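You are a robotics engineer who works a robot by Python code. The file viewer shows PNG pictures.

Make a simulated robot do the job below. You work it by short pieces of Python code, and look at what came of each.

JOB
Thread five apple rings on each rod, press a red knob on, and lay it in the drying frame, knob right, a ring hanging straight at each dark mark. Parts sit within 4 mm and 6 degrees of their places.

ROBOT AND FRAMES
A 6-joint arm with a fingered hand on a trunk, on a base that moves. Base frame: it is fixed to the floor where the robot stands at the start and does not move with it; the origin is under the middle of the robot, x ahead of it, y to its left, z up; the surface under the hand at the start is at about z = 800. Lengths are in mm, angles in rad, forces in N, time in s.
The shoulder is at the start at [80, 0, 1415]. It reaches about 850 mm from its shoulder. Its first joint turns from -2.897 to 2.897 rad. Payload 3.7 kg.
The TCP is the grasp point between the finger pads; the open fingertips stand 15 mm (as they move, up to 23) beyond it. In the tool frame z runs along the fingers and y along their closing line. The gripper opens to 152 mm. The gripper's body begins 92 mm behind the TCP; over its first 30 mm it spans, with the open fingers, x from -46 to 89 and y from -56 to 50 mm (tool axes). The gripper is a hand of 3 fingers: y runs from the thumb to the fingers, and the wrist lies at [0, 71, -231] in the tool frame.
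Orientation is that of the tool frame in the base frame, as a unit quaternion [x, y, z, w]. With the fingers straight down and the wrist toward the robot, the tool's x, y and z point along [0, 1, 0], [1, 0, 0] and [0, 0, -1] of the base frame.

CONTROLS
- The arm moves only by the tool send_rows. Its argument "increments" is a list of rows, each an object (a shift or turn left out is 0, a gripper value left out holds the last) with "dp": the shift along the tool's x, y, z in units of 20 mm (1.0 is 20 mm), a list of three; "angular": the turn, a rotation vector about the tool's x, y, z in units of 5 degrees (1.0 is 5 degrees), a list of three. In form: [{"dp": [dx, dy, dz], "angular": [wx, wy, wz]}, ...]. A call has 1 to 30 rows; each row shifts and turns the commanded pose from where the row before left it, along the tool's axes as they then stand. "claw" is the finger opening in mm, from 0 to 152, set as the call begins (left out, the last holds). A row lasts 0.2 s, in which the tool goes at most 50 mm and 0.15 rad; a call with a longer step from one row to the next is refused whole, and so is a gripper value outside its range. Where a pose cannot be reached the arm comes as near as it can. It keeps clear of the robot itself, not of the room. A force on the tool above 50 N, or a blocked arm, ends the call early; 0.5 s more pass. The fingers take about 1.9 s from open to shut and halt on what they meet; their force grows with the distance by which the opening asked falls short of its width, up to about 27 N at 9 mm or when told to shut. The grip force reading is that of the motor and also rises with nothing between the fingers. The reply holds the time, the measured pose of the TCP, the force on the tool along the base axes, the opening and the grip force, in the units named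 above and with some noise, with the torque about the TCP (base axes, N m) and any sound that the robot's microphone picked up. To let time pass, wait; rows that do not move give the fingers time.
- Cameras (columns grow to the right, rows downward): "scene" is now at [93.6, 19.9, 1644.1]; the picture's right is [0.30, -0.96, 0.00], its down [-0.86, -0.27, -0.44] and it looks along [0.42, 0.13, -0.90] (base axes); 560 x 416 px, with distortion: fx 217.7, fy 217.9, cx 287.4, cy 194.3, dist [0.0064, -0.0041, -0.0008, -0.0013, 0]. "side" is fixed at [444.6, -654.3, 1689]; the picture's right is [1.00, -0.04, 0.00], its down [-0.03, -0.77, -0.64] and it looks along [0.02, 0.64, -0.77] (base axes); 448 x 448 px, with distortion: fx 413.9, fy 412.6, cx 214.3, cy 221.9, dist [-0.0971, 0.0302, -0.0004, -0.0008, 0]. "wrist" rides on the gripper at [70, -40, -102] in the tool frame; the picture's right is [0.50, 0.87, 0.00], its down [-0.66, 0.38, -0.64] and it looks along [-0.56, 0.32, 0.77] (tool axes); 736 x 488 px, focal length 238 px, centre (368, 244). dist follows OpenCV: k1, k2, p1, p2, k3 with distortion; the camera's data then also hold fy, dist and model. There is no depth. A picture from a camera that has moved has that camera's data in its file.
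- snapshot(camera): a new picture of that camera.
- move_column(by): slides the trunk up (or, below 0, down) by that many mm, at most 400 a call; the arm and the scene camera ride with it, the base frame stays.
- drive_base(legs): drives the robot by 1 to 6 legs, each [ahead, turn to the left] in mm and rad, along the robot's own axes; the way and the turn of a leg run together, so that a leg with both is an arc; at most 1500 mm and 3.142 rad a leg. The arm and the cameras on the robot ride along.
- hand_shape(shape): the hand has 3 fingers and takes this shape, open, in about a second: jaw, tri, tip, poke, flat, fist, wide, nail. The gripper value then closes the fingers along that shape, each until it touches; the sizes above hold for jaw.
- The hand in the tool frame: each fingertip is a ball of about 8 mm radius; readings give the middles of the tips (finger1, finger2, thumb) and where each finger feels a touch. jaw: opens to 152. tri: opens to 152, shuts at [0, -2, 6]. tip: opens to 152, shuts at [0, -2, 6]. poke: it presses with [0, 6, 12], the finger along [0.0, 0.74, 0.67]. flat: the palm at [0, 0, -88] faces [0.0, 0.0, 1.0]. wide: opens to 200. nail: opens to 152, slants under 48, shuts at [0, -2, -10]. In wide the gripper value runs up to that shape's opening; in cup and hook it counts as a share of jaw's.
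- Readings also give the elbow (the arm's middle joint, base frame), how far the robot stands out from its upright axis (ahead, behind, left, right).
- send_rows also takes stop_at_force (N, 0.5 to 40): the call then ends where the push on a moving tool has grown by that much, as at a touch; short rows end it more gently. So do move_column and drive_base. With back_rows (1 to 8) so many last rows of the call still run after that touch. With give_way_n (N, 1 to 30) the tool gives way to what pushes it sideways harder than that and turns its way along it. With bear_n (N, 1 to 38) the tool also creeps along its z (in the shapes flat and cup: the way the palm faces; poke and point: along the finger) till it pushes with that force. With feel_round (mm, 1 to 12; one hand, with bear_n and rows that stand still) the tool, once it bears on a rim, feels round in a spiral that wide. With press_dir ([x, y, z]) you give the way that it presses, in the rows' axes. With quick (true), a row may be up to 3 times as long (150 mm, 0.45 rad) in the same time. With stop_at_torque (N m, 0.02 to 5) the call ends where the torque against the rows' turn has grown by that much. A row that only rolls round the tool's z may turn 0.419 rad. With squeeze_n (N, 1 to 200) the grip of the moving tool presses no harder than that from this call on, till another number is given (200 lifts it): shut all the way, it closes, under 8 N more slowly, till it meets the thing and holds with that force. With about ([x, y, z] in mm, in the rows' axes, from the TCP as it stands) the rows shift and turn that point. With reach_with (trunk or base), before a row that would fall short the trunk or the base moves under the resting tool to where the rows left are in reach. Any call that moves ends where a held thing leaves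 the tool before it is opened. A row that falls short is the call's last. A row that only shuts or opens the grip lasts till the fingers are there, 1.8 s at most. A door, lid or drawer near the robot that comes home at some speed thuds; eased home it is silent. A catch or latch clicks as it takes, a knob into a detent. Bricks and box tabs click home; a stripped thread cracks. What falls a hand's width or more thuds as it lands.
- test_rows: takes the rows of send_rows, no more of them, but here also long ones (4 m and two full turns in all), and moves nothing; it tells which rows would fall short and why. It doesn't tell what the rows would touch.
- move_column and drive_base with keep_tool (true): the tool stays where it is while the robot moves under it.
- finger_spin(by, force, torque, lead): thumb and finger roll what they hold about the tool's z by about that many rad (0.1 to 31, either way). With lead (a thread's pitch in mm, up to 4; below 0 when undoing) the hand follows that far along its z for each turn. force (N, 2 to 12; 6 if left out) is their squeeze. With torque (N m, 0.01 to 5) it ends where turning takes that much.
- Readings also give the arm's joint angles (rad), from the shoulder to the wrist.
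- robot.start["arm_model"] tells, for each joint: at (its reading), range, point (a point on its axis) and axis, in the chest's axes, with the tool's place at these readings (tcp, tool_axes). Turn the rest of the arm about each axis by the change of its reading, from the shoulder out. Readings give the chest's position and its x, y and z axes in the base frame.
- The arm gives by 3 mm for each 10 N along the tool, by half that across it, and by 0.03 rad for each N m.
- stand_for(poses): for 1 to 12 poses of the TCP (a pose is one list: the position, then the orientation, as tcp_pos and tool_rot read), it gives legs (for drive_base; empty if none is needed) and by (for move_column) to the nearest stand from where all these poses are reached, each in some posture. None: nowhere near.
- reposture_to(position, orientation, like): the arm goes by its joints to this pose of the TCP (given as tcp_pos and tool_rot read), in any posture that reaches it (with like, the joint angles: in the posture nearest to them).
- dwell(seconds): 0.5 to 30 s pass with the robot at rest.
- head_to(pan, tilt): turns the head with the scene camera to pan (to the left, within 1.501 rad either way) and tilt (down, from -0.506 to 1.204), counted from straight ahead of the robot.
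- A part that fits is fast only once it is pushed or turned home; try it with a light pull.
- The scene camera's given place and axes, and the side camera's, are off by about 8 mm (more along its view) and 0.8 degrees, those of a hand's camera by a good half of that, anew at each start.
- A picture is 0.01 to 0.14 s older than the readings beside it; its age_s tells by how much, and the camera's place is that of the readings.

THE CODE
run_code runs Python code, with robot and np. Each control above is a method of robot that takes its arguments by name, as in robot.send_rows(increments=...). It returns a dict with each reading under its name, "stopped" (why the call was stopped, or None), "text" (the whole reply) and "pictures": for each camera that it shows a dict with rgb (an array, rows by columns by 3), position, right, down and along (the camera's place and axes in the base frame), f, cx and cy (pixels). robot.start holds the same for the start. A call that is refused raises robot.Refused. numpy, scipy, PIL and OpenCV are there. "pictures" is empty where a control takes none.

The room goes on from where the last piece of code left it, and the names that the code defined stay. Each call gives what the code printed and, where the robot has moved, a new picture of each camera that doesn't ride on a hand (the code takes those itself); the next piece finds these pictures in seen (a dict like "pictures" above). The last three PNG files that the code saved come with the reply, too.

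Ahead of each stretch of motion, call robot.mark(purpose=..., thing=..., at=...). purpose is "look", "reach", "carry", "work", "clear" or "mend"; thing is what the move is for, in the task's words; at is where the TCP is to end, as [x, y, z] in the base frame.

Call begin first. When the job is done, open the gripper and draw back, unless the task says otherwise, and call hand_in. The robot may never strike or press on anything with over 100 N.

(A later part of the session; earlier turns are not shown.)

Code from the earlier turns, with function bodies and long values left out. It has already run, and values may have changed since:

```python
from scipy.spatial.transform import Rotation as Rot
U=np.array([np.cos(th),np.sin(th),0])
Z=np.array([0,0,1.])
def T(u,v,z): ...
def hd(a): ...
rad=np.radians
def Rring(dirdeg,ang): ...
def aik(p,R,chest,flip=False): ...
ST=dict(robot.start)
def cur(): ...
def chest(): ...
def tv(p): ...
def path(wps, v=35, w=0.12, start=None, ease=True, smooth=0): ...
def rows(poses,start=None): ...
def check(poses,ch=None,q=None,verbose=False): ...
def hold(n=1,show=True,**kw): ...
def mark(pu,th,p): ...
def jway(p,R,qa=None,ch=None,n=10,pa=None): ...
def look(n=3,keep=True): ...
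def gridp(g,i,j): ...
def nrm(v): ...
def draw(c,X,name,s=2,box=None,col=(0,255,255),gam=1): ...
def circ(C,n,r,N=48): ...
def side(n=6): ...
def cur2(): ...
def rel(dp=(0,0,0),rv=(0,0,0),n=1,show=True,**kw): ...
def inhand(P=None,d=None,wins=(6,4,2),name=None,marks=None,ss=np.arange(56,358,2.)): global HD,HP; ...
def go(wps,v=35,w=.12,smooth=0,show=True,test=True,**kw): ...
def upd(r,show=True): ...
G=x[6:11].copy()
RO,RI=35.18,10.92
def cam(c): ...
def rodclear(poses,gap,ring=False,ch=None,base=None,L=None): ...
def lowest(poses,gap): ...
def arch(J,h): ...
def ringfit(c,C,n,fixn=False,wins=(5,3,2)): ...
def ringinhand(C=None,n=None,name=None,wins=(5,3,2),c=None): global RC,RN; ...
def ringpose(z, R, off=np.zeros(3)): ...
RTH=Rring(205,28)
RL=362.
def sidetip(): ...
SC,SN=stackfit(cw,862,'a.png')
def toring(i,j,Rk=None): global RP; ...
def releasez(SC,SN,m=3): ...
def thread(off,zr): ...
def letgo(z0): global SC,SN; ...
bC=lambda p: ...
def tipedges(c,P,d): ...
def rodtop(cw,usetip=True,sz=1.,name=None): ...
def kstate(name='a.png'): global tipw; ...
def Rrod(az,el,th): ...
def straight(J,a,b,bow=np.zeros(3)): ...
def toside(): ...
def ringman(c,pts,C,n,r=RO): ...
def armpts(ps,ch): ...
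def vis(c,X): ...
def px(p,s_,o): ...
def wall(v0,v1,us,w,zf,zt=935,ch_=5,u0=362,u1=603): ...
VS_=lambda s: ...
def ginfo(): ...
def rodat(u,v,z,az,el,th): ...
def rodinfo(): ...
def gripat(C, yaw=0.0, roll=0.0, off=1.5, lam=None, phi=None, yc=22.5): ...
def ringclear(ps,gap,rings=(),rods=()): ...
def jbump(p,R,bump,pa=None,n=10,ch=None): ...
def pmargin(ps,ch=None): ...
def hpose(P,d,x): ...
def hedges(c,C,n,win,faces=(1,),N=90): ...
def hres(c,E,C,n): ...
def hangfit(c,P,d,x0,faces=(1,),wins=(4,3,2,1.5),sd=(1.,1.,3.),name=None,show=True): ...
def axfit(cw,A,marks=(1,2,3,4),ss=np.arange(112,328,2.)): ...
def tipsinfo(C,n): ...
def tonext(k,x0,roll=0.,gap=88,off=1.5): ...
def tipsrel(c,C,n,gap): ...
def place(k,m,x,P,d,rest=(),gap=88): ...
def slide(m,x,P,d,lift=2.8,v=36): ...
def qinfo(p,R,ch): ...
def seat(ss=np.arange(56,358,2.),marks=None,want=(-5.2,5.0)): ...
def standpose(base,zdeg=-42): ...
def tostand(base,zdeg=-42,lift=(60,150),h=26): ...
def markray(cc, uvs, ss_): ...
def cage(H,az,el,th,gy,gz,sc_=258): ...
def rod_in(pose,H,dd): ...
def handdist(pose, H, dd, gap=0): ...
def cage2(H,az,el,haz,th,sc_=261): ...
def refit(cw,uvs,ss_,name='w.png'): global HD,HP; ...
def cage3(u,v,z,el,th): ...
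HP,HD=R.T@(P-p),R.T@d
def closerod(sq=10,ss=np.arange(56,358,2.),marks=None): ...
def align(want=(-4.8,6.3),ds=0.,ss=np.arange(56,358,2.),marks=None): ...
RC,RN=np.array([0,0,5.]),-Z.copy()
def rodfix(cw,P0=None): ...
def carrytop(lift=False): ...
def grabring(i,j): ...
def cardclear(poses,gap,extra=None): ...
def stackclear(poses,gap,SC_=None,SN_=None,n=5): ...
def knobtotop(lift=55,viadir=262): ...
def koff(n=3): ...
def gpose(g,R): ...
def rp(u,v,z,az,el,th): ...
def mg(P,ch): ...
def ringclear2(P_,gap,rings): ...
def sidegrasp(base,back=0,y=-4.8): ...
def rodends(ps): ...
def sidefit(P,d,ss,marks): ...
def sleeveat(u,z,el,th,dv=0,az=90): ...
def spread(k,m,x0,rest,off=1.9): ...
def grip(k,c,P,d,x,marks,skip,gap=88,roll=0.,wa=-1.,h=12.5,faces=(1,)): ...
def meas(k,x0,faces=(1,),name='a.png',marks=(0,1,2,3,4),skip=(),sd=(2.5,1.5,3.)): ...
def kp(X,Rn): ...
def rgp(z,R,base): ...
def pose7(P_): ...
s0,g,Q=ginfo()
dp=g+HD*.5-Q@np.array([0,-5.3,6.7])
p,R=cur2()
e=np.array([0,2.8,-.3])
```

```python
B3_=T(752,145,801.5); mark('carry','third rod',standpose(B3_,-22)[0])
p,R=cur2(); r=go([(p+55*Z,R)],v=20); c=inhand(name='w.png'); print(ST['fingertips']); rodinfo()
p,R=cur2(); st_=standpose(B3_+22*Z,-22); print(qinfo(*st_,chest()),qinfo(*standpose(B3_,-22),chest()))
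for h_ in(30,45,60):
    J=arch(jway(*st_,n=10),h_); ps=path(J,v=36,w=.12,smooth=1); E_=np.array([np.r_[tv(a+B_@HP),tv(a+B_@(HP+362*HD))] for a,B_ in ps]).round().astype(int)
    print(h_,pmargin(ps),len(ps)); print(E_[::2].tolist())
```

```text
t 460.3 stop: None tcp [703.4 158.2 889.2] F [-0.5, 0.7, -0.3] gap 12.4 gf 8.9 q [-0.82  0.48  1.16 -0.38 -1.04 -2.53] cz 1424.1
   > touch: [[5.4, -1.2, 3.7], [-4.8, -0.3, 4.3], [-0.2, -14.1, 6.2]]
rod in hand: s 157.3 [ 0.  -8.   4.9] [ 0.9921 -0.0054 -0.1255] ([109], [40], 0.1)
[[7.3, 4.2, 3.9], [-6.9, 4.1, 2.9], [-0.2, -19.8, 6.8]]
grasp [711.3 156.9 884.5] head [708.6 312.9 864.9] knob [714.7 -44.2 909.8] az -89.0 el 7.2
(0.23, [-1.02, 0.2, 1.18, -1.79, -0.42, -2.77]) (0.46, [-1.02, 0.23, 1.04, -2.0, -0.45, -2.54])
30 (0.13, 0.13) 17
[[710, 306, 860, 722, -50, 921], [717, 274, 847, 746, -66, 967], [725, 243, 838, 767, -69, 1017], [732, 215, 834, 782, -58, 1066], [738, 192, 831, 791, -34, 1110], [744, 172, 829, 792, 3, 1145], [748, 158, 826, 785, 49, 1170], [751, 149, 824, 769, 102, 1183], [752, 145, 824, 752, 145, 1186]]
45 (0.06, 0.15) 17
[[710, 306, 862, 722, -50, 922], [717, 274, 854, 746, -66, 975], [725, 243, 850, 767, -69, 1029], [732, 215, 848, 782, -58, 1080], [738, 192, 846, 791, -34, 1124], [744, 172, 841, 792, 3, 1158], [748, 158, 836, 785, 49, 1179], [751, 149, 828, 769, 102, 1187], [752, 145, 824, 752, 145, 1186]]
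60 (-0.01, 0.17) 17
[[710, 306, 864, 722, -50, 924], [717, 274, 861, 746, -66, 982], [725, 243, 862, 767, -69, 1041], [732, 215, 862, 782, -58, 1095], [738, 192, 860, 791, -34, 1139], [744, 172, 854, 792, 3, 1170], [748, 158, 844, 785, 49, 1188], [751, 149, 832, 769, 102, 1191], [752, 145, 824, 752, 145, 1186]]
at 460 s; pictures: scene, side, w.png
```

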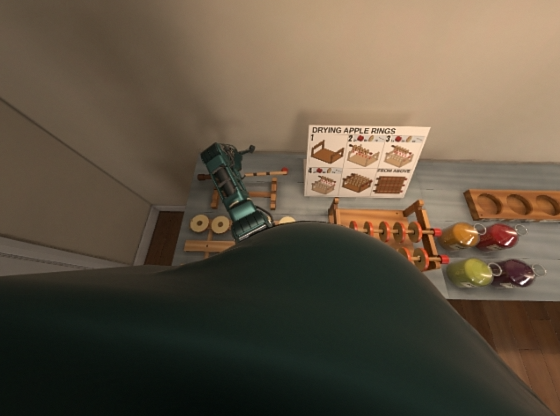

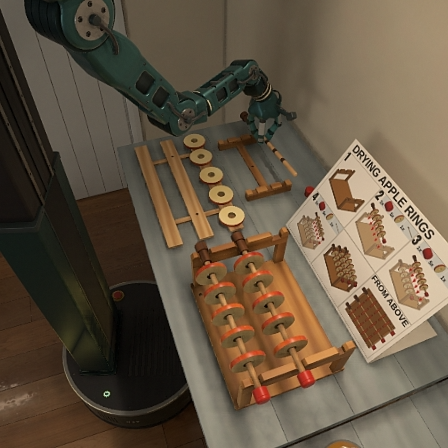

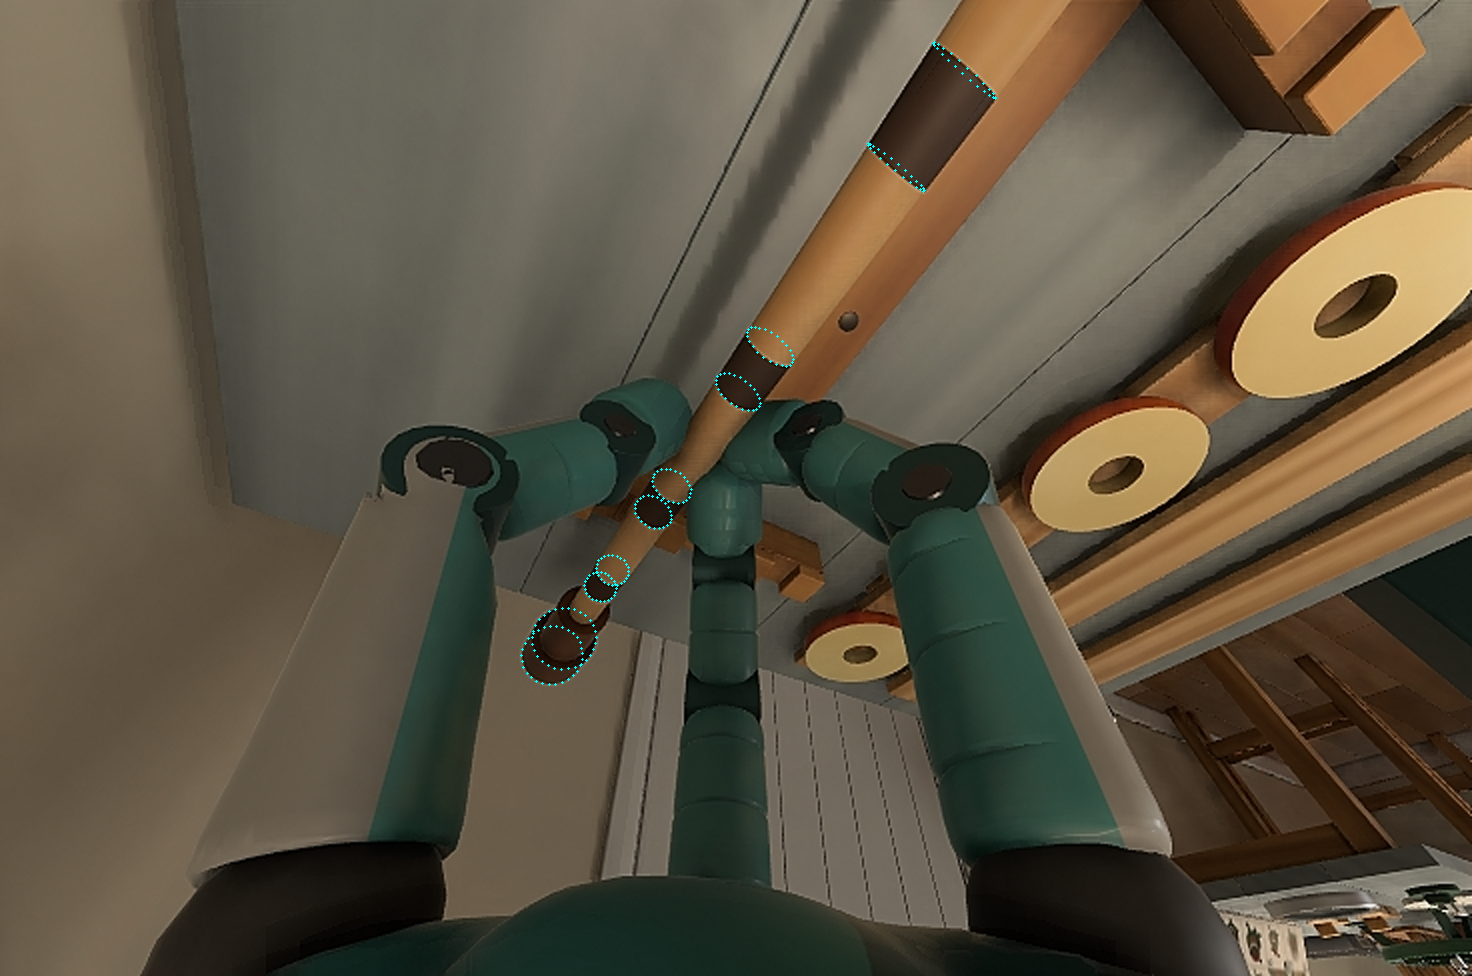

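```python
c=inhand(); p,R=cur2(); print(ST['clock'])
def arch2(J,h,e=.6): return [(a+Z*h*np.sin(np.pi*((k+1)/len(J))**e),B) for k,(a,B) in enumerate(J)]
for zd in(-22,-27):
  st_=standpose(B3_+20*Z,zd); print(zd,qinfo(*standpose(B3_,zd),chest()))
  for h_,e_ in((45,.55),(55,.5),(60,.55)):
    J=arch2(jway(*st_,n=12),h_,e_); ps=path(J,v=36,w=.12,smooth=1); E_=np.array([tv(a+B_@HP) for a,B_ in ps]).round().astype(int)
    print(h_,e_,pmargin(ps),len(ps),E_[::2].tolist())
```

```text
rod in hand: s 157.3 [ 0.  -8.   4.9] [ 0.9921 -0.0054 -0.1256] ([109], [40], 0.1)
460.3
-22 (0.46, [-1.02, 0.23, 1.04, -2.0, -0.45, -2.54])
45 0.55 (0.15, 0.12) 17 [[710, 306, 870], [718, 274, 872], [726, 242, 858], [733, 214, 846], [739, 191, 836], [745, 172, 828], [749, 158, 824], [751, 149, 822], [752, 145, 822]]
55 0.5 (0.13, 0.13) 17 [[710, 307, 874], [718, 275, 883], [725, 243, 868], [732, 215, 854], [739, 191, 841], [745, 172, 832], [749, 158, 826], [751, 149, 823], [752, 145, 822]]
60 0.55 (0.1, 0.14) 17 [[710, 307, 874], [718, 275, 885], [725, 243, 874], [732, 215, 860], [739, 191, 847], [745, 172, 837], [749, 158, 830], [751, 149, 824], [752, 145, 822]]
-27 (0.43, [-1.06, 0.29, 0.95, -1.93, -0.58, -2.58])
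45 0.55 (0.16, 0.12) 16 [[710, 306, 870], [714, 272, 868], [720, 240, 852], [726, 210, 838], [733, 185, 827], [740, 166, 821], [746, 153, 819], [751, 146, 821]]
55 0.5 (0.14, 0.13) 16 [[709, 307, 874], [714, 273, 879], [719, 240, 862], [726, 210, 845], [733, 185, 832], [740, 166, 824], [746, 153, 821], [751, 146, 821]]
60 0.55 (0.11, 0.13) 16 [[709, 307, 874], [714, 273, 882], [719, 240, 867], [726, 210, 851], [733, 185, 838], [740, 166, 829], [746, 153, 823], [751, 146, 821]]
at 460 s; pictures: none, as the robot has not moved
```

```python
st_=standpose(B3_+21*Z,-22); J=arch2(jway(*st_,n=12),55,.5); r=go(J,v=36,w=.12,smooth=1); c=inhand(name='w.png',wins=(9,6,4,2)); print(ST['fingertips']); rodinfo()
```

```text
t 464.1 stop: None tcp [745.5 140.5 980.3] F [1.0, -0.1, -0.6] gap 12.3 gf 9.7 q [-1.02  0.2   1.17 -1.81 -0.42 -2.76] cz 1424.1
   > touch: [[4.5, -1.0, 4.2], [-4.6, 0.3, 4.3], [0.1, -13.7, 5.6]]
rod in hand: s 157.5 [ 0.  -8.   4.9] [ 0.9935 -0.01   -0.1136] ([92], [32], 0.12)
[[6.9, 4.3, 5.5], [-6.9, 4.1, 2.9], [-0.2, -19.8, 6.8]]
grasp [752.5 145.3 980.1] head [750.1 145.4 822.7] knob [ 755.7  145.3 1182.6] az -0.4 el 89.1
at 464 s; pictures: scene, side, w.png
```

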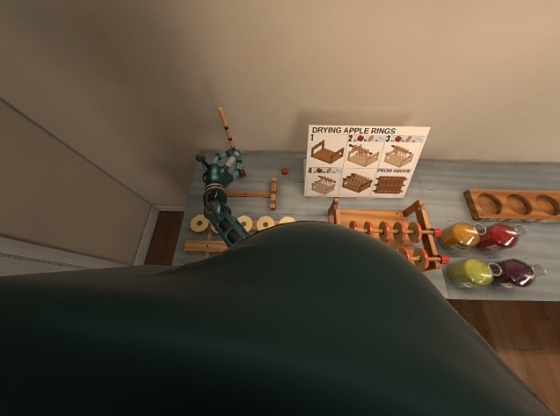

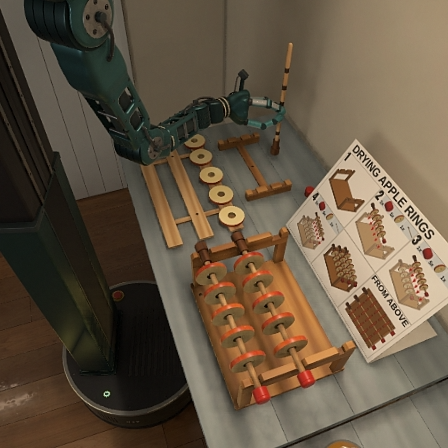

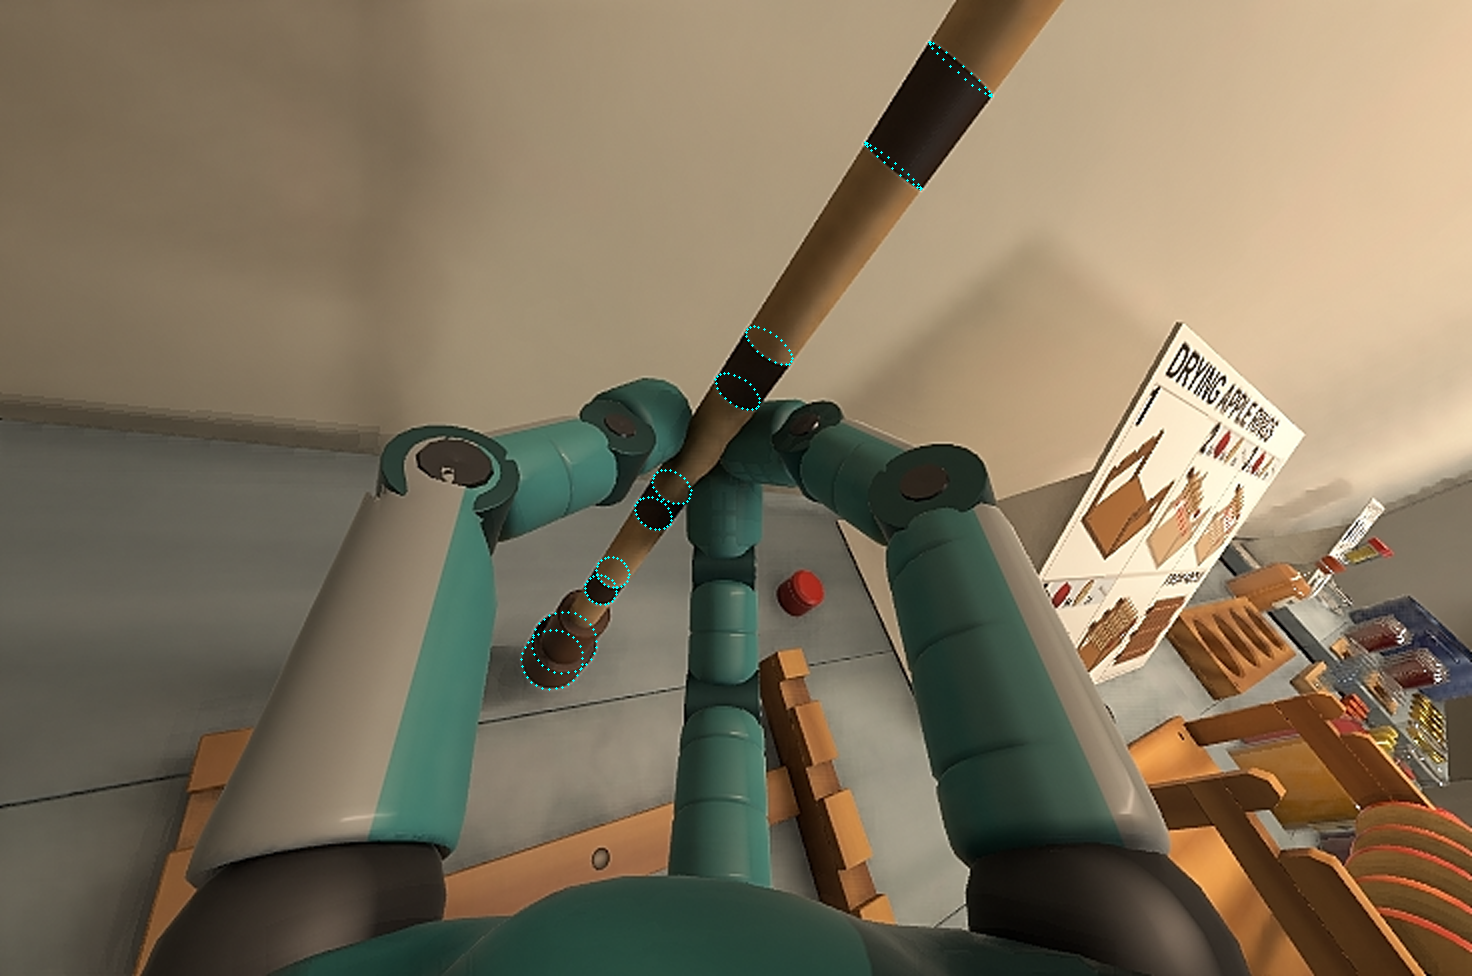

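```python
st=cur2(); ps=path([standpose(B3_+4*Z,-22)],v=5,start=st,ease=False); ps+=path([standpose(B3_-1.2*Z,-22)],v=1.5,start=ps[-1],ease=False)
r=upd(robot.send_rows(increments=rows(ps,st),stop_at_force=2)); c=inhand(name='w.png'); print(ST['fingertips']); rodinfo()
```

```text
t 466.2 stop: None tcp [746.2 137.6 958. ] F [-1.2, 0.5, 1.1] gap 13.3 gf 9.1 q [-1.01  0.23  1.01 -2.09 -0.47 -2.46] cz 1424.1
   > touch: [[4.6, -0.9, 3.9], [-4.4, 0.2, 4.5], [-0.5, -14.5, 6.1]]
rod in hand: s 157.4 [ 0.  -8.   4.8] [ 0.9938 -0.0067 -0.1109] ([89], [32], 0.15)
[[6.9, 4.3, 5.5], [-6.9, 4.1, 2.9], [-0.2, -19.8, 6.8]]
grasp [752.6 143.3 958.1] head [752.6 143.9 800.7] knob [ 752.5  142.5 1160.7] az -94.4 el 89.8
at 466 s; pictures: scene, side, w.png
```

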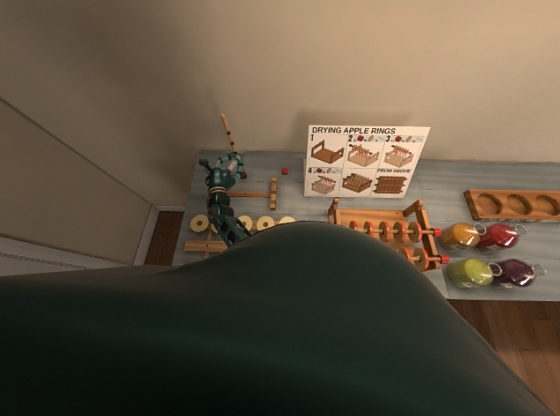

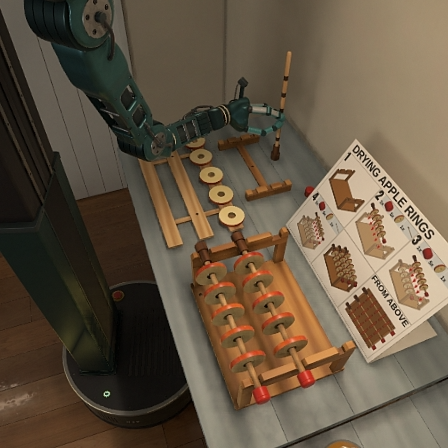

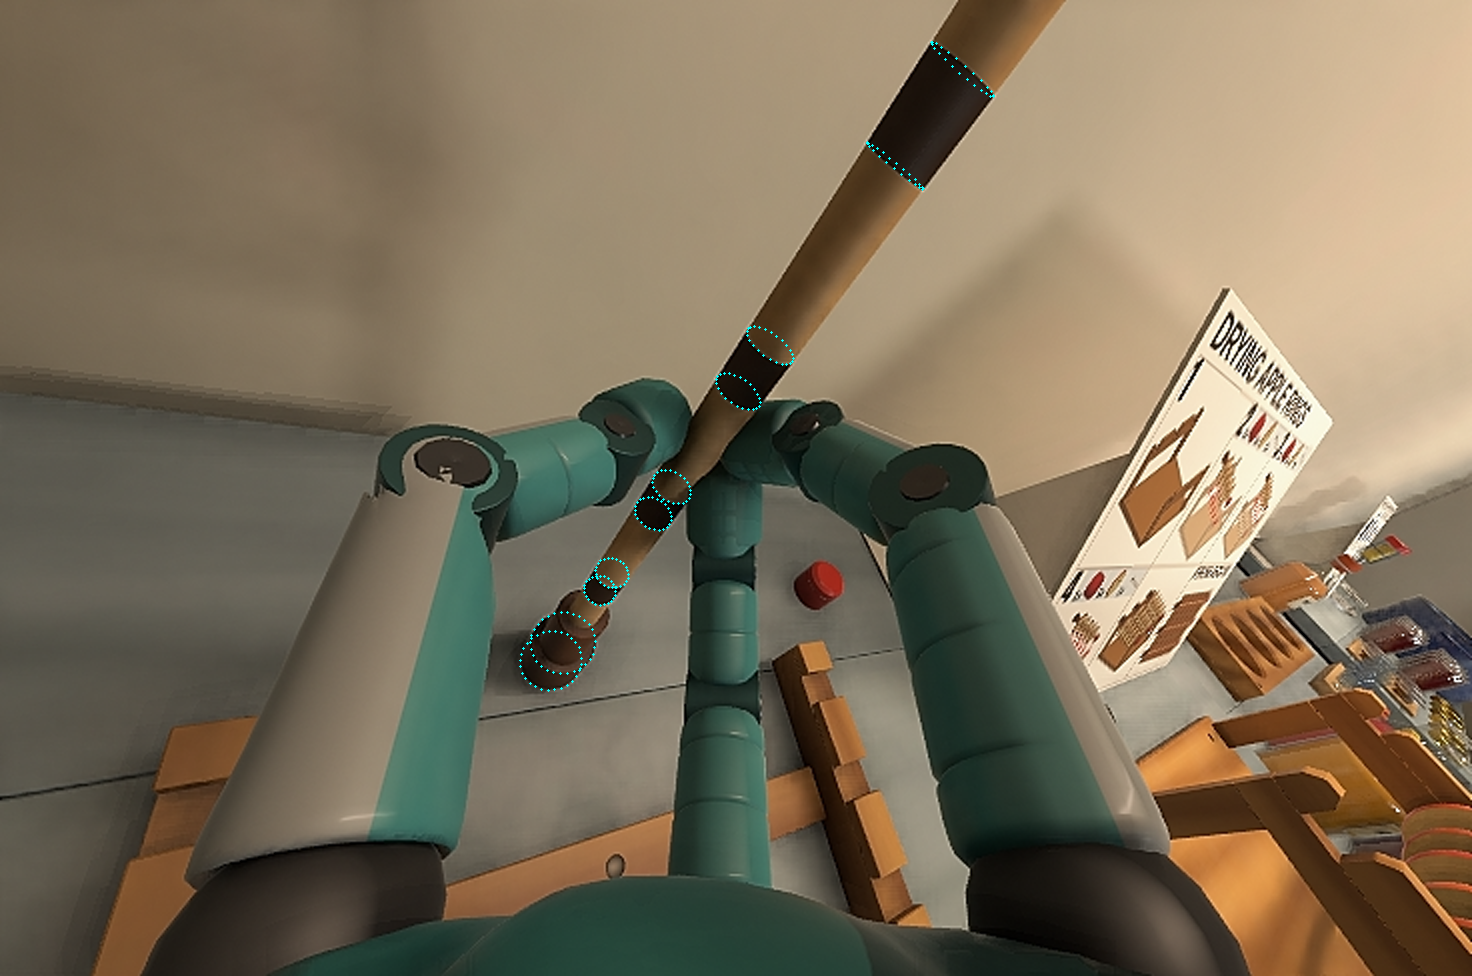

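```python
p,R=cur2(); mark('clear','third rod',p-50*R[:,2])
hold(1,claw=0,squeeze_n=2); c=inhand(); rodinfo(); d=(cur2()[1]@HD); assert d[2]>.9997
ROD=cur2()[0]+cur2()[1]@HP; ROD[2]=801.5; t0=sidetip()
r=hold(1,claw=40); c=inhand(name='w.png'); rodinfo(); print(t0,sidetip())
```

```text
t 466.9 stop: None tcp [746.1 137.8 957.8] F [-0.4, 0.5, 0.3] gap 13.2 gf 3.1 q [-1.01  0.23  1.01 -2.09 -0.46 -2.46] cz 1424.1
   > mean force: [0.12, 0.0, 0.81]
   > touch: [[5.6, -2.4, 3.7], [-7.5, -1.1, 4.4], [-0.3, -13.3, 5.4]]
rod in hand: s 157.2 [ 0. -8.  5.] [ 0.9938 -0.0074 -0.1108] ([80], [28], 0.1)
grasp [752.8 143.3 957.8] head [752.7 143.8 800.6] knob [ 752.8  142.6 1160.6] az -84.3 el 89.8
t 468.2 stop: None tcp [746.2 137.7 957.7] F [0.8, 0.1, 1.0] gap 38.7 gf 0.2 q [-1.01  0.23  1.01 -2.09 -0.46 -2.46] cz 1424.1
   > mean force: [-0.1, 0.0, 0.07]
rod in hand: s 157.0 [ 0.  -7.5  4.8] [ 0.9937 -0.0073 -0.1116] ([95], [32], 0.14)
grasp [752.5 143.  957.8] head [752.5 143.4 800.8] knob [ 752.4  142.4 1160.8] az -97.7 el 89.8
[288.4  51.4] [288.5  51.4]
at 469 s; pictures: scene, side, w.png
```

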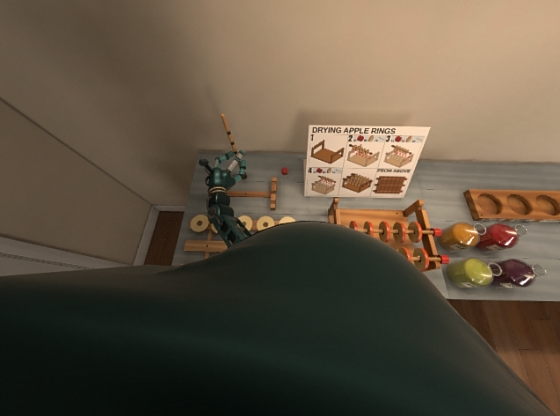

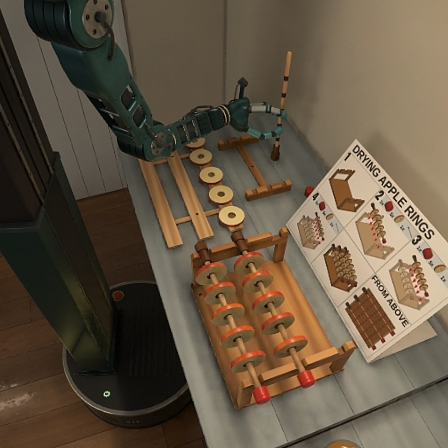

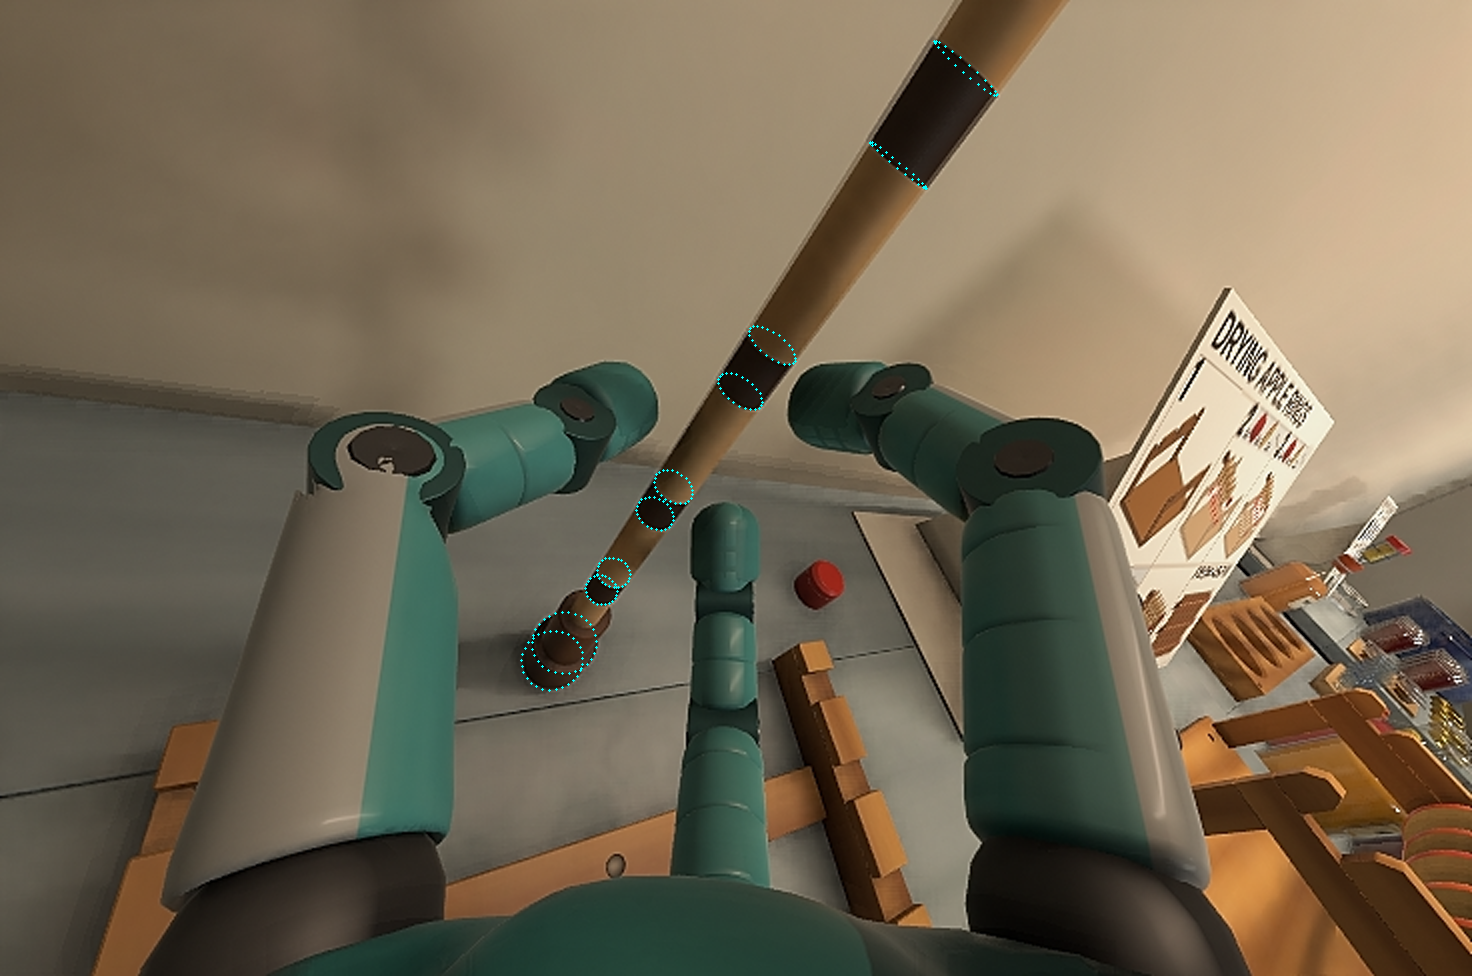

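```python
c=inhand(); p,R=cur2(); ROD=p+R@(HP+157*HD); ROD[2]=801.5; TIP=ROD[2]+RL; sidetip0=sidetip(); SC=None; print(tv(ROD),sidetip0)
RP=Rring(183,5); C=gridp(G,2,0); pk=C-2.6*Z-RP@np.array([0,0,6.]); zb=nrm(R[:,2]*[1,1,0])
w1=(p-52*zb,R); J=arch(jway(pk+30*Z,RP,qa=aik(*w1,chest()),pa=w1),35); pp=path([w1]+J,v=40,w=.147,smooth=.8); check(pp)
print(pmargin(pp),rodclear(pp,40),rodclear(pp,82),lowest(pp,82),sep='\n'); print([tv(a).round().astype(int).tolist() for a,_ in pp[::2]])
print([mg((gridp(G,2,j)+4*Z,RP),chest()) for j in range(5)])
```

```text
rod in hand: s 157.0 [ 0.  -7.4  4.9] [ 0.9937 -0.0083 -0.112 ] ([84], [31], 0.12)
[752.5 142.8 801.5] [288.5  51.4]
rows 20 margin 0.3 jump 0.14 end [-1.37  0.62  0.76 -0.67 -1.7  -1.01]
(0.3, 0.14)
[10, 32, 36, 34, 35, 38, 42, 48, 56, 66, 77, 90, 101, 112, 125, 140, 157, 175, 195, 206]
[18, 36, 44, 41, 39, 38, 39, 42, 47, 55, 64, 74, 87, 99, 114, 130, 148, 167, 188, 199]
[896, 895, 892, 888, 883, 879, 875, 871, 867, 863, 860, 857, 855, 853, 851, 848, 843, 839, 836, 835]
[[728, 145, 958], [696, 154, 953], [690, 153, 942], [679, 159, 930], [664, 170, 916], [644, 187, 903], [621, 209, 889], [595, 233, 877], [567, 258, 866], [535, 283, 857]]
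[0.38, 0.3, 0.32, 0.44, 0.64]
at 469 s; pictures: none, as the robot has not moved
```

```python
mark('reach','apple ring',pk); r=go([w1]+J,v=40,w=.147,smooth=.8,claw=82,squeeze_n=200); print(sidetip())
RP3=RP.copy()
def cycle(i,j,first=False):
    global SC,SN,ROD
    if not first: toring(i,j,RP3)
    grabring(i,j)
    zr=ROD[2]+52+9 if SC is None else releasez(SC,SN)-3
    mark('carry','apple ring',ringpose(zr,RTH)[0])
    off=carrytop(lift=True); t0=sidetip0; r=thread(off,zr); assert not r['stopped'] and np.abs(sidetip()-t0).max()<2.5 and RC[2]<7.5
    letgo(ROD[2]+57 if SC is None else SC[2]+9.5)
grabring(2,0); zr=ROD[2]+61; mark('carry','apple ring',ringpose(zr,RTH)[0]); off=carrytop(lift=True); print(tv(off))
```

```text
t 473.4 stop: None tcp [529.2 291.5 855.6] F [0.5, -0.2, 1.0] gap 81.4 gf 0.0 q [-1.37  0.64  0.72 -0.67 -1.69 -1.  ] cz 1424.1
[288.3  51.3]
ring [527.8 287.5 823.4] [ 0.1 -1.3  1.1] (106, 59, 0.1)
t 474.6 stop: None tcp [528.7 288.2 825.5] F [-0.5, -0.1, -0.2] gap 81.4 gf 0.0 q [-1.37  0.71  0.45 -0.67 -1.53 -0.89] cz 1424.1
ring in hand: top centre [0.4 0.7 3.7] n [-0.073 -0.049 -0.996] tilt 5.1 az 213.0 (95, 49, 0.09)
t 475.9 stop: None tcp [528.5 289.1 825.5] F [0.9, 1.8, -0.2] gap 65.6 gf 5.1 q [-1.37  0.71  0.45 -0.67 -1.53 -0.88] cz 1424.4
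   > mean force: [-0.09, 0.54, 0.22]
   > touch: [[28.9, 17.1, 5.5], [-36.5, 23.3, 11.6], [-0.4, -32.2, 5.3]]
ring in hand: top centre [-3.4  3.3  3.6] n [-0.077 -0.043 -0.996] tilt 5.0 az 209.0 (84, 38, 0.08)
rows 14 margin 0.14 jump 0.21 end [-0.8   0.82  1.67 -0.66 -1.83 -2.33]
[199, 184, 167, 150, 132, 113, 94, 73, 51, 34, 22, 12, 15, 15]
t 479.2 stop: None tcp [ 752.   135.  1187.3] F [-0.5, 0.4, 0.1] gap 65.0 gf 5.1 q [-0.8   0.82  1.67 -0.66 -1.83 -2.34] cz 1424.4
   > touch: [[29.7, 17.2, 6.9], [-33.4, 19.5, 5.2], [0.5, -31.2, 4.9]]
ring in hand: top centre [-3.5  3.2  3.6] n [-0.076 -0.038 -0.996] tilt 4.9 az 206.0 (74, 60, 0.1)
rod [751.8 144.3 801.5] (79, 20, array([0.1 , 0.08]))
[-0.8  1.5  0. ]
at 479 s; pictures: scene, side
```

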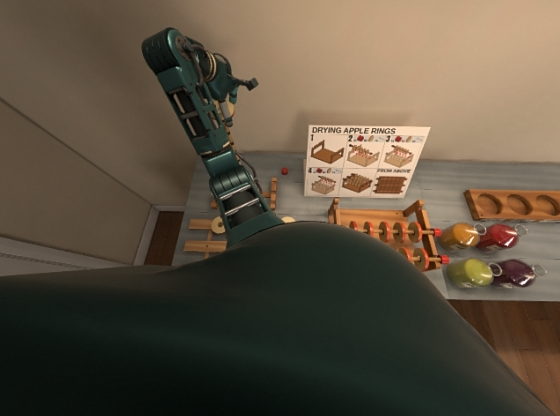

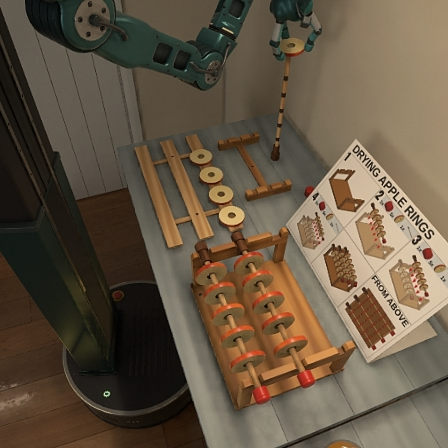

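```python
ROD=ROD+off*.5; r=thread(off*.5,zr); assert not r['stopped'] and np.abs(sidetip()-sidetip0).max()<2.5 and RC[2]<7.5
letgo(ROD[2]+57)
```

```text
t 483.5 stop: None tcp [749.2 138.9 868.8] F [0.6, -0.3, 0.0] gap 64.8 gf 5.3 q [-0.82  0.36  1.11 -0.92 -0.87 -1.44] cz 1424.8
   > touch: [[29.0, 16.7, 6.9], [-33.8, 19.2, 4.8], [0.0, -32.0, 5.4]]
ring in hand: top centre [-3.3  3.   3.4] n [-0.062 -0.036 -0.997] tilt 4.1 az 210.0 (89, 48, 0.09)
ring at [751.5 144.3 862.9] side tip [288.4  51. ]
t 484.9 stop: None tcp [750.  137.5 869.3] F [-0.4, -0.4, 0.6] gap 95.5 gf 0.1 q [-0.82  0.36  1.11 -0.93 -0.87 -1.44] cz 1424.8
   > mean force: [0.02, -0.13, 0.34]
side tip [288.3  51.2]
top ring [755.8 146.2 858.5] tilt 24.6 toward 37.0 (95, 36, 0.09)
at 485 s; pictures: scene, side, a.png
```

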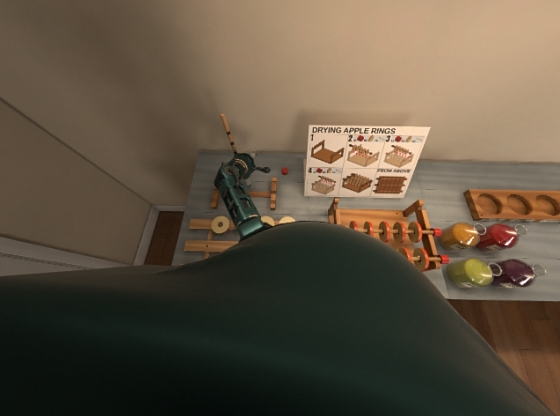

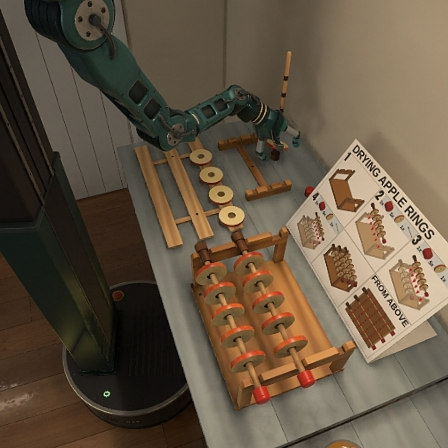

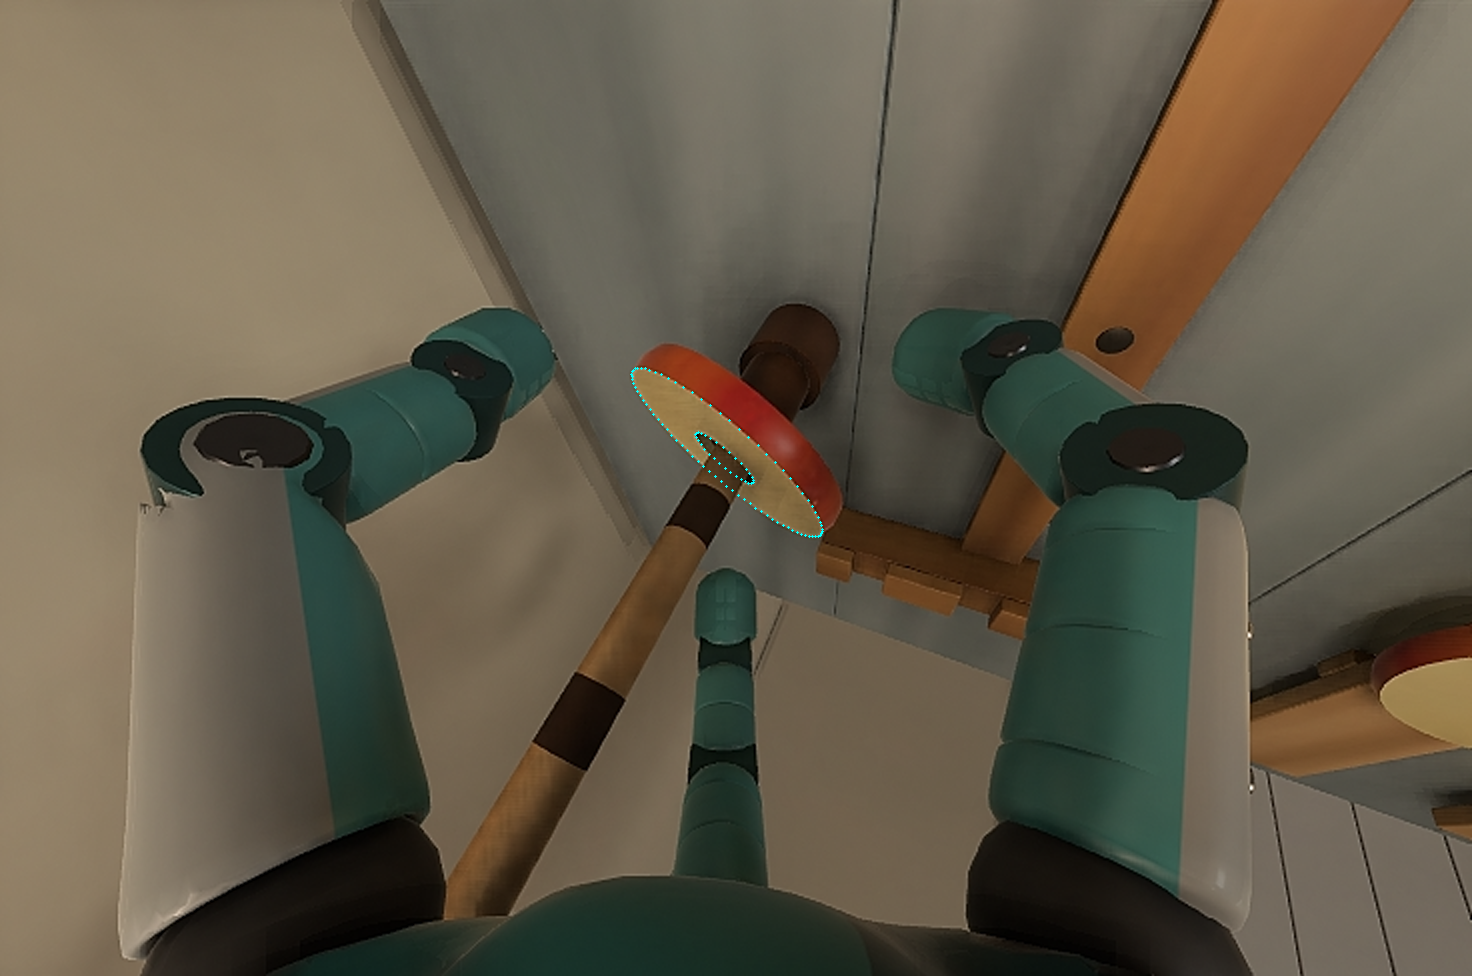

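```python
def toring(i,j,Rk=None):
    global RP
    RP=Rring(203,5) if Rk is None else Rk
    p,R=cur2(); C=gridp(G,i,j); pk=C-2.6*Z-RP@np.array([0,0,6.])
    w1=(p+60*hd(rad(205))+26*Z,R); J=arch(jway(pk+30*Z,RP,qa=aik(*w1,chest()),pa=w1),16)
    pp=path([w1]+J,v=42,smooth=1.2); check(pp); rc=rodclear(pp[1:],82); lw=lowest(pp,82); sc=stackclear(pp,86,n=1); print(rc,lw,sc)
    assert min(rc)>8 and min(lw[2:])>832 and min(sc)>2
    mark('reach','apple ring',pk); go([w1]+J,v=42,smooth=1.2,claw=82)
cycle(2,1)
```

```text
rows 8 margin 0.2 jump 0.17 end [-1.27  0.31  1.28 -0.72 -1.8  -1.24]
[31, 40, 57, 86, 120, 157, 176] [838, 848, 853, 852, 849, 844, 838, 835] [14, 18, 24, 35, 60, 94, 130, 150]
t 487.1 stop: None tcp [530.1 199.5 857.4] F [0.4, 0.3, -0.4] gap 81.9 gf 0.1 q [-1.26  0.31  1.29 -0.72 -1.8  -1.25] cz 1424.8
ring [524.1 206.5 823.1] [-3.8  4.   0.8] (101, 60, 0.08)
Traceback (most recent call last):
  File "code243", line 9, in <module>
    cycle(2,1)
    ~~~~~^^^^^
  File "code241", line 6, in cycle
    grabring(i,j)
    ~~~~~~~~^^^^^
  File "code174", line 3, in grabring
    c=look(); cw=cam(c); C,n,info=ringfit(cw,gridp(G,i,j),Z); print('ring',tv(C),tv(C-gridp(G,i,j)),info); assert np.linalg.norm(C-gridp(G,i,j))<5 and n[2]>.998
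                                                                                                                  ^^^^^^^^^^^^^^^^^^^^^^^^^^^^^^^^^^^^^^^^^^^^^^
AssertionError
at 487 s; pictures: scene, side
```

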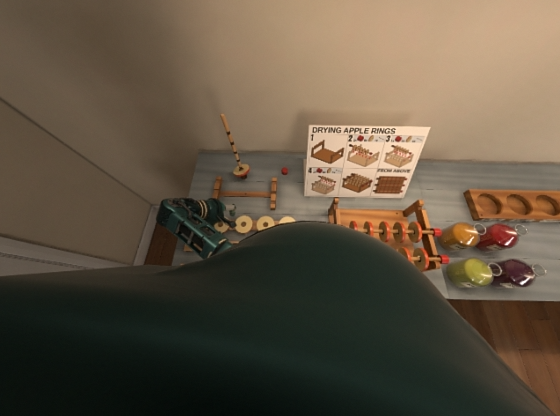

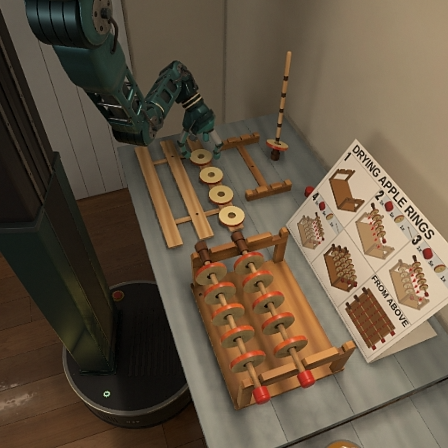

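```python
c=look(); cw=cam(c); pts=[]; RG3={}
for j in(1,2,3):
    try:
        C,n,info=ringfit(cw,gridp(G,2,j),Z,wins=(9,5,3,2)); print(j,tv(C-gridp(G,2,j)),n.round(3),info); pts+=[circ(C,n,RO,80),circ(C,n,RI,30)]; RG3[j]=C
    except Exception as e: print(j,e)
draw(cw,np.concatenate(pts),'w.png',1.5)
sd=side(8)
for j in(2,3,4):
    C,n,info=ringfit(sd,gridp(G,2,j)-4*U,Z,fixn=True,wins=(9,5,3)); print('side',j,tv(C-gridp(G,2,j)),info)
```

```text
1 [-3.8  4.   0.7] [ 0.    -0.003  1.   ] (102, 60, 0.08)
2 [-0.4 -0.4  0.6] [-0.001  0.004  1.   ] (72, 46, 0.1)
3 OpenCV(4.12.0) /io/opencv/modules/calib3d/src/undistort.dispatch.cpp:347: error: (-215:Assertion failed) CV_IS_MAT(_src) && CV_IS_MAT(_dst) && (_src->rows == 1 || _src->cols == 1) && (_dst->rows == 1 || _dst->cols == 1) && _src->cols + _src->rows - 1 == _dst->rows + _dst->cols - 1 && (CV_MAT_TYPE(_src->type) == CV_32FC2 || CV_MAT_TYPE(_src->type) == CV_64FC2) && (CV_MAT_TYPE(_dst->type) == CV_32FC2 || CV_MAT_TYPE(_dst->type) == CV_64FC2) in function 'cvUndistortPointsInternal'

Traceback (most recent call last):
  File "code37", line 12, in ringfit
    s=least_squares(f,np.zeros(5),loss='cauchy' if win<4 else 'soft_l1',x_scale='jac'); x=s.x; C=C+x[:3]; n=nrm(n+x[3]*a+x[4]*b)
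  File "code37", line 11, in <lambda>
    f=lambda x:np.r_[ringres(c,E,C+x[:3],n+x[3]*a+x[4]*b,RO,RI)/.3,x[:3]/20,x[3:]/(1e-4 if fixn else .3)]
                     ~~~~~~~^^^^^^^^^^^^^^^^^^^^^^^^^^^^^^^^^^^
  File "code14", line 30, in ringres
    n=n/np.linalg.norm(n); d=ray(c,E[:,:2]); t=((C-c['position'])@n)/(d@n); X=c['position']+d*t[:,None]
                             ~~~^^^^^^^^^^^
  File "code2", line 18, in ray
    K,D=KD(c); p=cv2.undistortPoints(np.array(uv,float).reshape(-1,1,2),K,D).reshape(-1,2)
                 ~~~~~~~~~~~~~~~~~~~^^^^^^^^^^^^^^^^^^^^^^^^^^^^^^^^^^^^^^^^
cv2.error: OpenCV(4.12.0) /io/opencv/modules/calib3d/src/undistort.dispatch.cpp:347: error: (-215:Assertion failed) CV_IS_MAT(_src) && CV_IS_MAT(_dst) && (_src->rows == 1 || _src->cols == 1) && (_dst->rows == 1 || _dst->cols == 1) && _src->cols + _src->rows - 1 == _dst->rows + _dst->cols - 1 && (CV_MAT_TYPE(_src->type) == CV_32FC2 || CV_MAT_TYPE(_src->type) == CV_64FC2) && (CV_MAT_TYPE(_dst->type) == CV_32FC2 || CV_MAT_TYPE(_dst->type) == CV_64FC2) in function 'cvUndistortPointsInternal'
at 487 s; pictures: w.png
```

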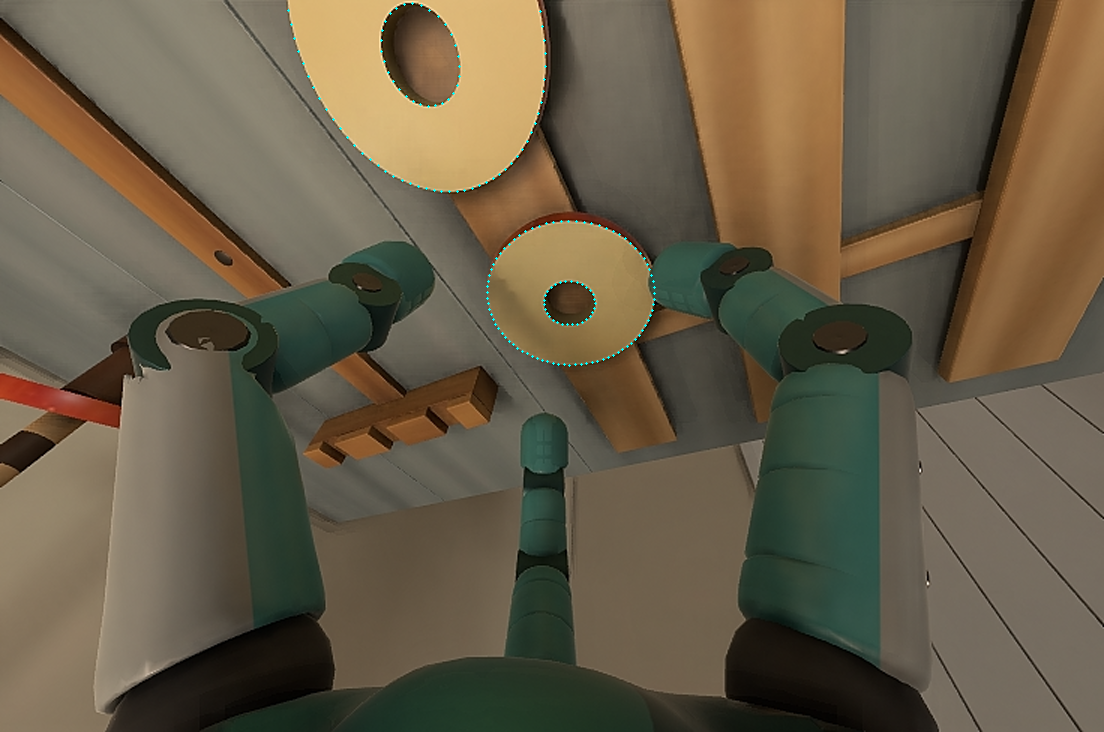

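```python
def grabring(i,j):
    c=look(); cw=cam(c); C,n,info=ringfit(cw,gridp(G,i,j),Z,wins=(8,5,3,2)); print('ring',tv(C),tv(C-gridp(G,i,j)),info); assert np.linalg.norm(C-gridp(G,i,j))<10 and n[2]>.998 and info[0]>70 and info[2]<.2
    pk=C-1.6*Z-RP@np.array([0,0,6.]); W=[(pk,RP)]
    if np.linalg.norm((pk-cur()[0])[:2])>5: W=[(pk+14*Z,RP)]+W
    go(W,v=12,smooth=.5)
    p,R=cur2(); ringinhand(R.T@(C-p),R.T@Z)
    e=RC-np.array([0,0,5.1])
    if e[2]>1.0 or e[2]<-1.8 or np.linalg.norm(e[:2])>3.5:
        rel(e); ringinhand(RC-e)
    hold(1,claw=0,squeeze_n=5); ringinhand(); assert 62<ST['finger_gap']<70 and RC[2]<6.3 and abs(RN[2])>.99
cycle(2,1,first=True)
```

```text
ring [524.1 206.5 823. ] [-3.8  4.1  0.7] (93, 60, 0.08)
t 488.2 stop: None tcp [522.4 207.5 828.9] F [0.2, 0.2, 1.7] gap 81.5 gf 0.1 q [-1.28  0.34  1.13 -0.7  -1.72 -1.14] cz 1424.8
   > touch: [-, [-41.2, 28.8, 15.0], -]
ring in hand: top centre [-1.5 -1.3  4.9] n [-0.075 -0.045 -0.996] tilt 5.0 az 211.0 (99, 52, 0.08)
t 489.3 stop: None tcp [522.9 207.6 829.2] F [0.9, -1.0, 4.0] gap 66.3 gf 4.8 q [-1.29  0.34  1.14 -0.71 -1.72 -1.14] cz 1424.8
   > mean force: [0.54, 0.19, 2.9]
   > touch: [[29.4, 16.6, 7.0], [-36.4, 24.3, 12.9], [2.7, -40.5, 11.3]]
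ring in hand: top centre [-3.2  0.8  5.1] n [-0.078 -0.043 -0.996] tilt 5.1 az 209.0 (85, 35, 0.1)
rows 13 margin 0.1 jump 0.13 end [-0.81  0.82  1.68 -0.67 -1.84 -2.33]
[182, 163, 142, 122, 102, 83, 65, 47, 34, 24, 17, 17, 18]
t 493.0 stop: None tcp [ 754.   142.2 1185.2] F [-0.5, 0.3, -1.1] gap 65.4 gf 5.1 q [-0.81  0.82  1.64 -0.66 -1.82 -2.32] cz 1424.8
   > touch: [[28.0, 17.5, 7.2], [-32.5, 19.2, 7.0], [-0.4, -33.7, 5.7]]
ring in hand: top centre [-3.7  1.1  4.9] n [-0.081 -0.035 -0.996] tilt 5.0 az 203.0 (63, 57, 0.11)
rod [752.7 143.6 801.5] (82, 20, array([0.09, 0.07]))
t 497.4 stop: None tcp [747.3 138.9 905.8] F [-0.2, -0.4, 0.8] gap 65.7 gf 4.9 q [-0.83  0.33  1.3  -0.84 -0.98 -1.58] cz 1424.8
   > touch: [[28.2, 16.8, 6.3], [-32.9, 18.8, 6.3], [-0.9, -34.0, 6.4]]
ring in hand: top centre [-3.6  1.   4.9] n [-0.083 -0.028 -0.996] tilt 5.0 az 199.0 (87, 48, 0.1)
ring at [751.4 143.5 898.5] side tip [288.3  51.3]
t 498.8 stop: None tcp [747.3 138.9 905.6] F [-0.3, 0.4, 0.3] gap 96.1 gf 0.1 q [-0.83  0.33  1.29 -0.84 -0.98 -1.58] cz 1424.8
   > mean force: [0.02, 0.09, -0.13]
side tip [288.3  51.3]
top ring [756.8 145.4 868.6] tilt 24.5 toward 44.0 (96, 33, 0.08)
at 499 s; pictures: scene, side, a.png
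```

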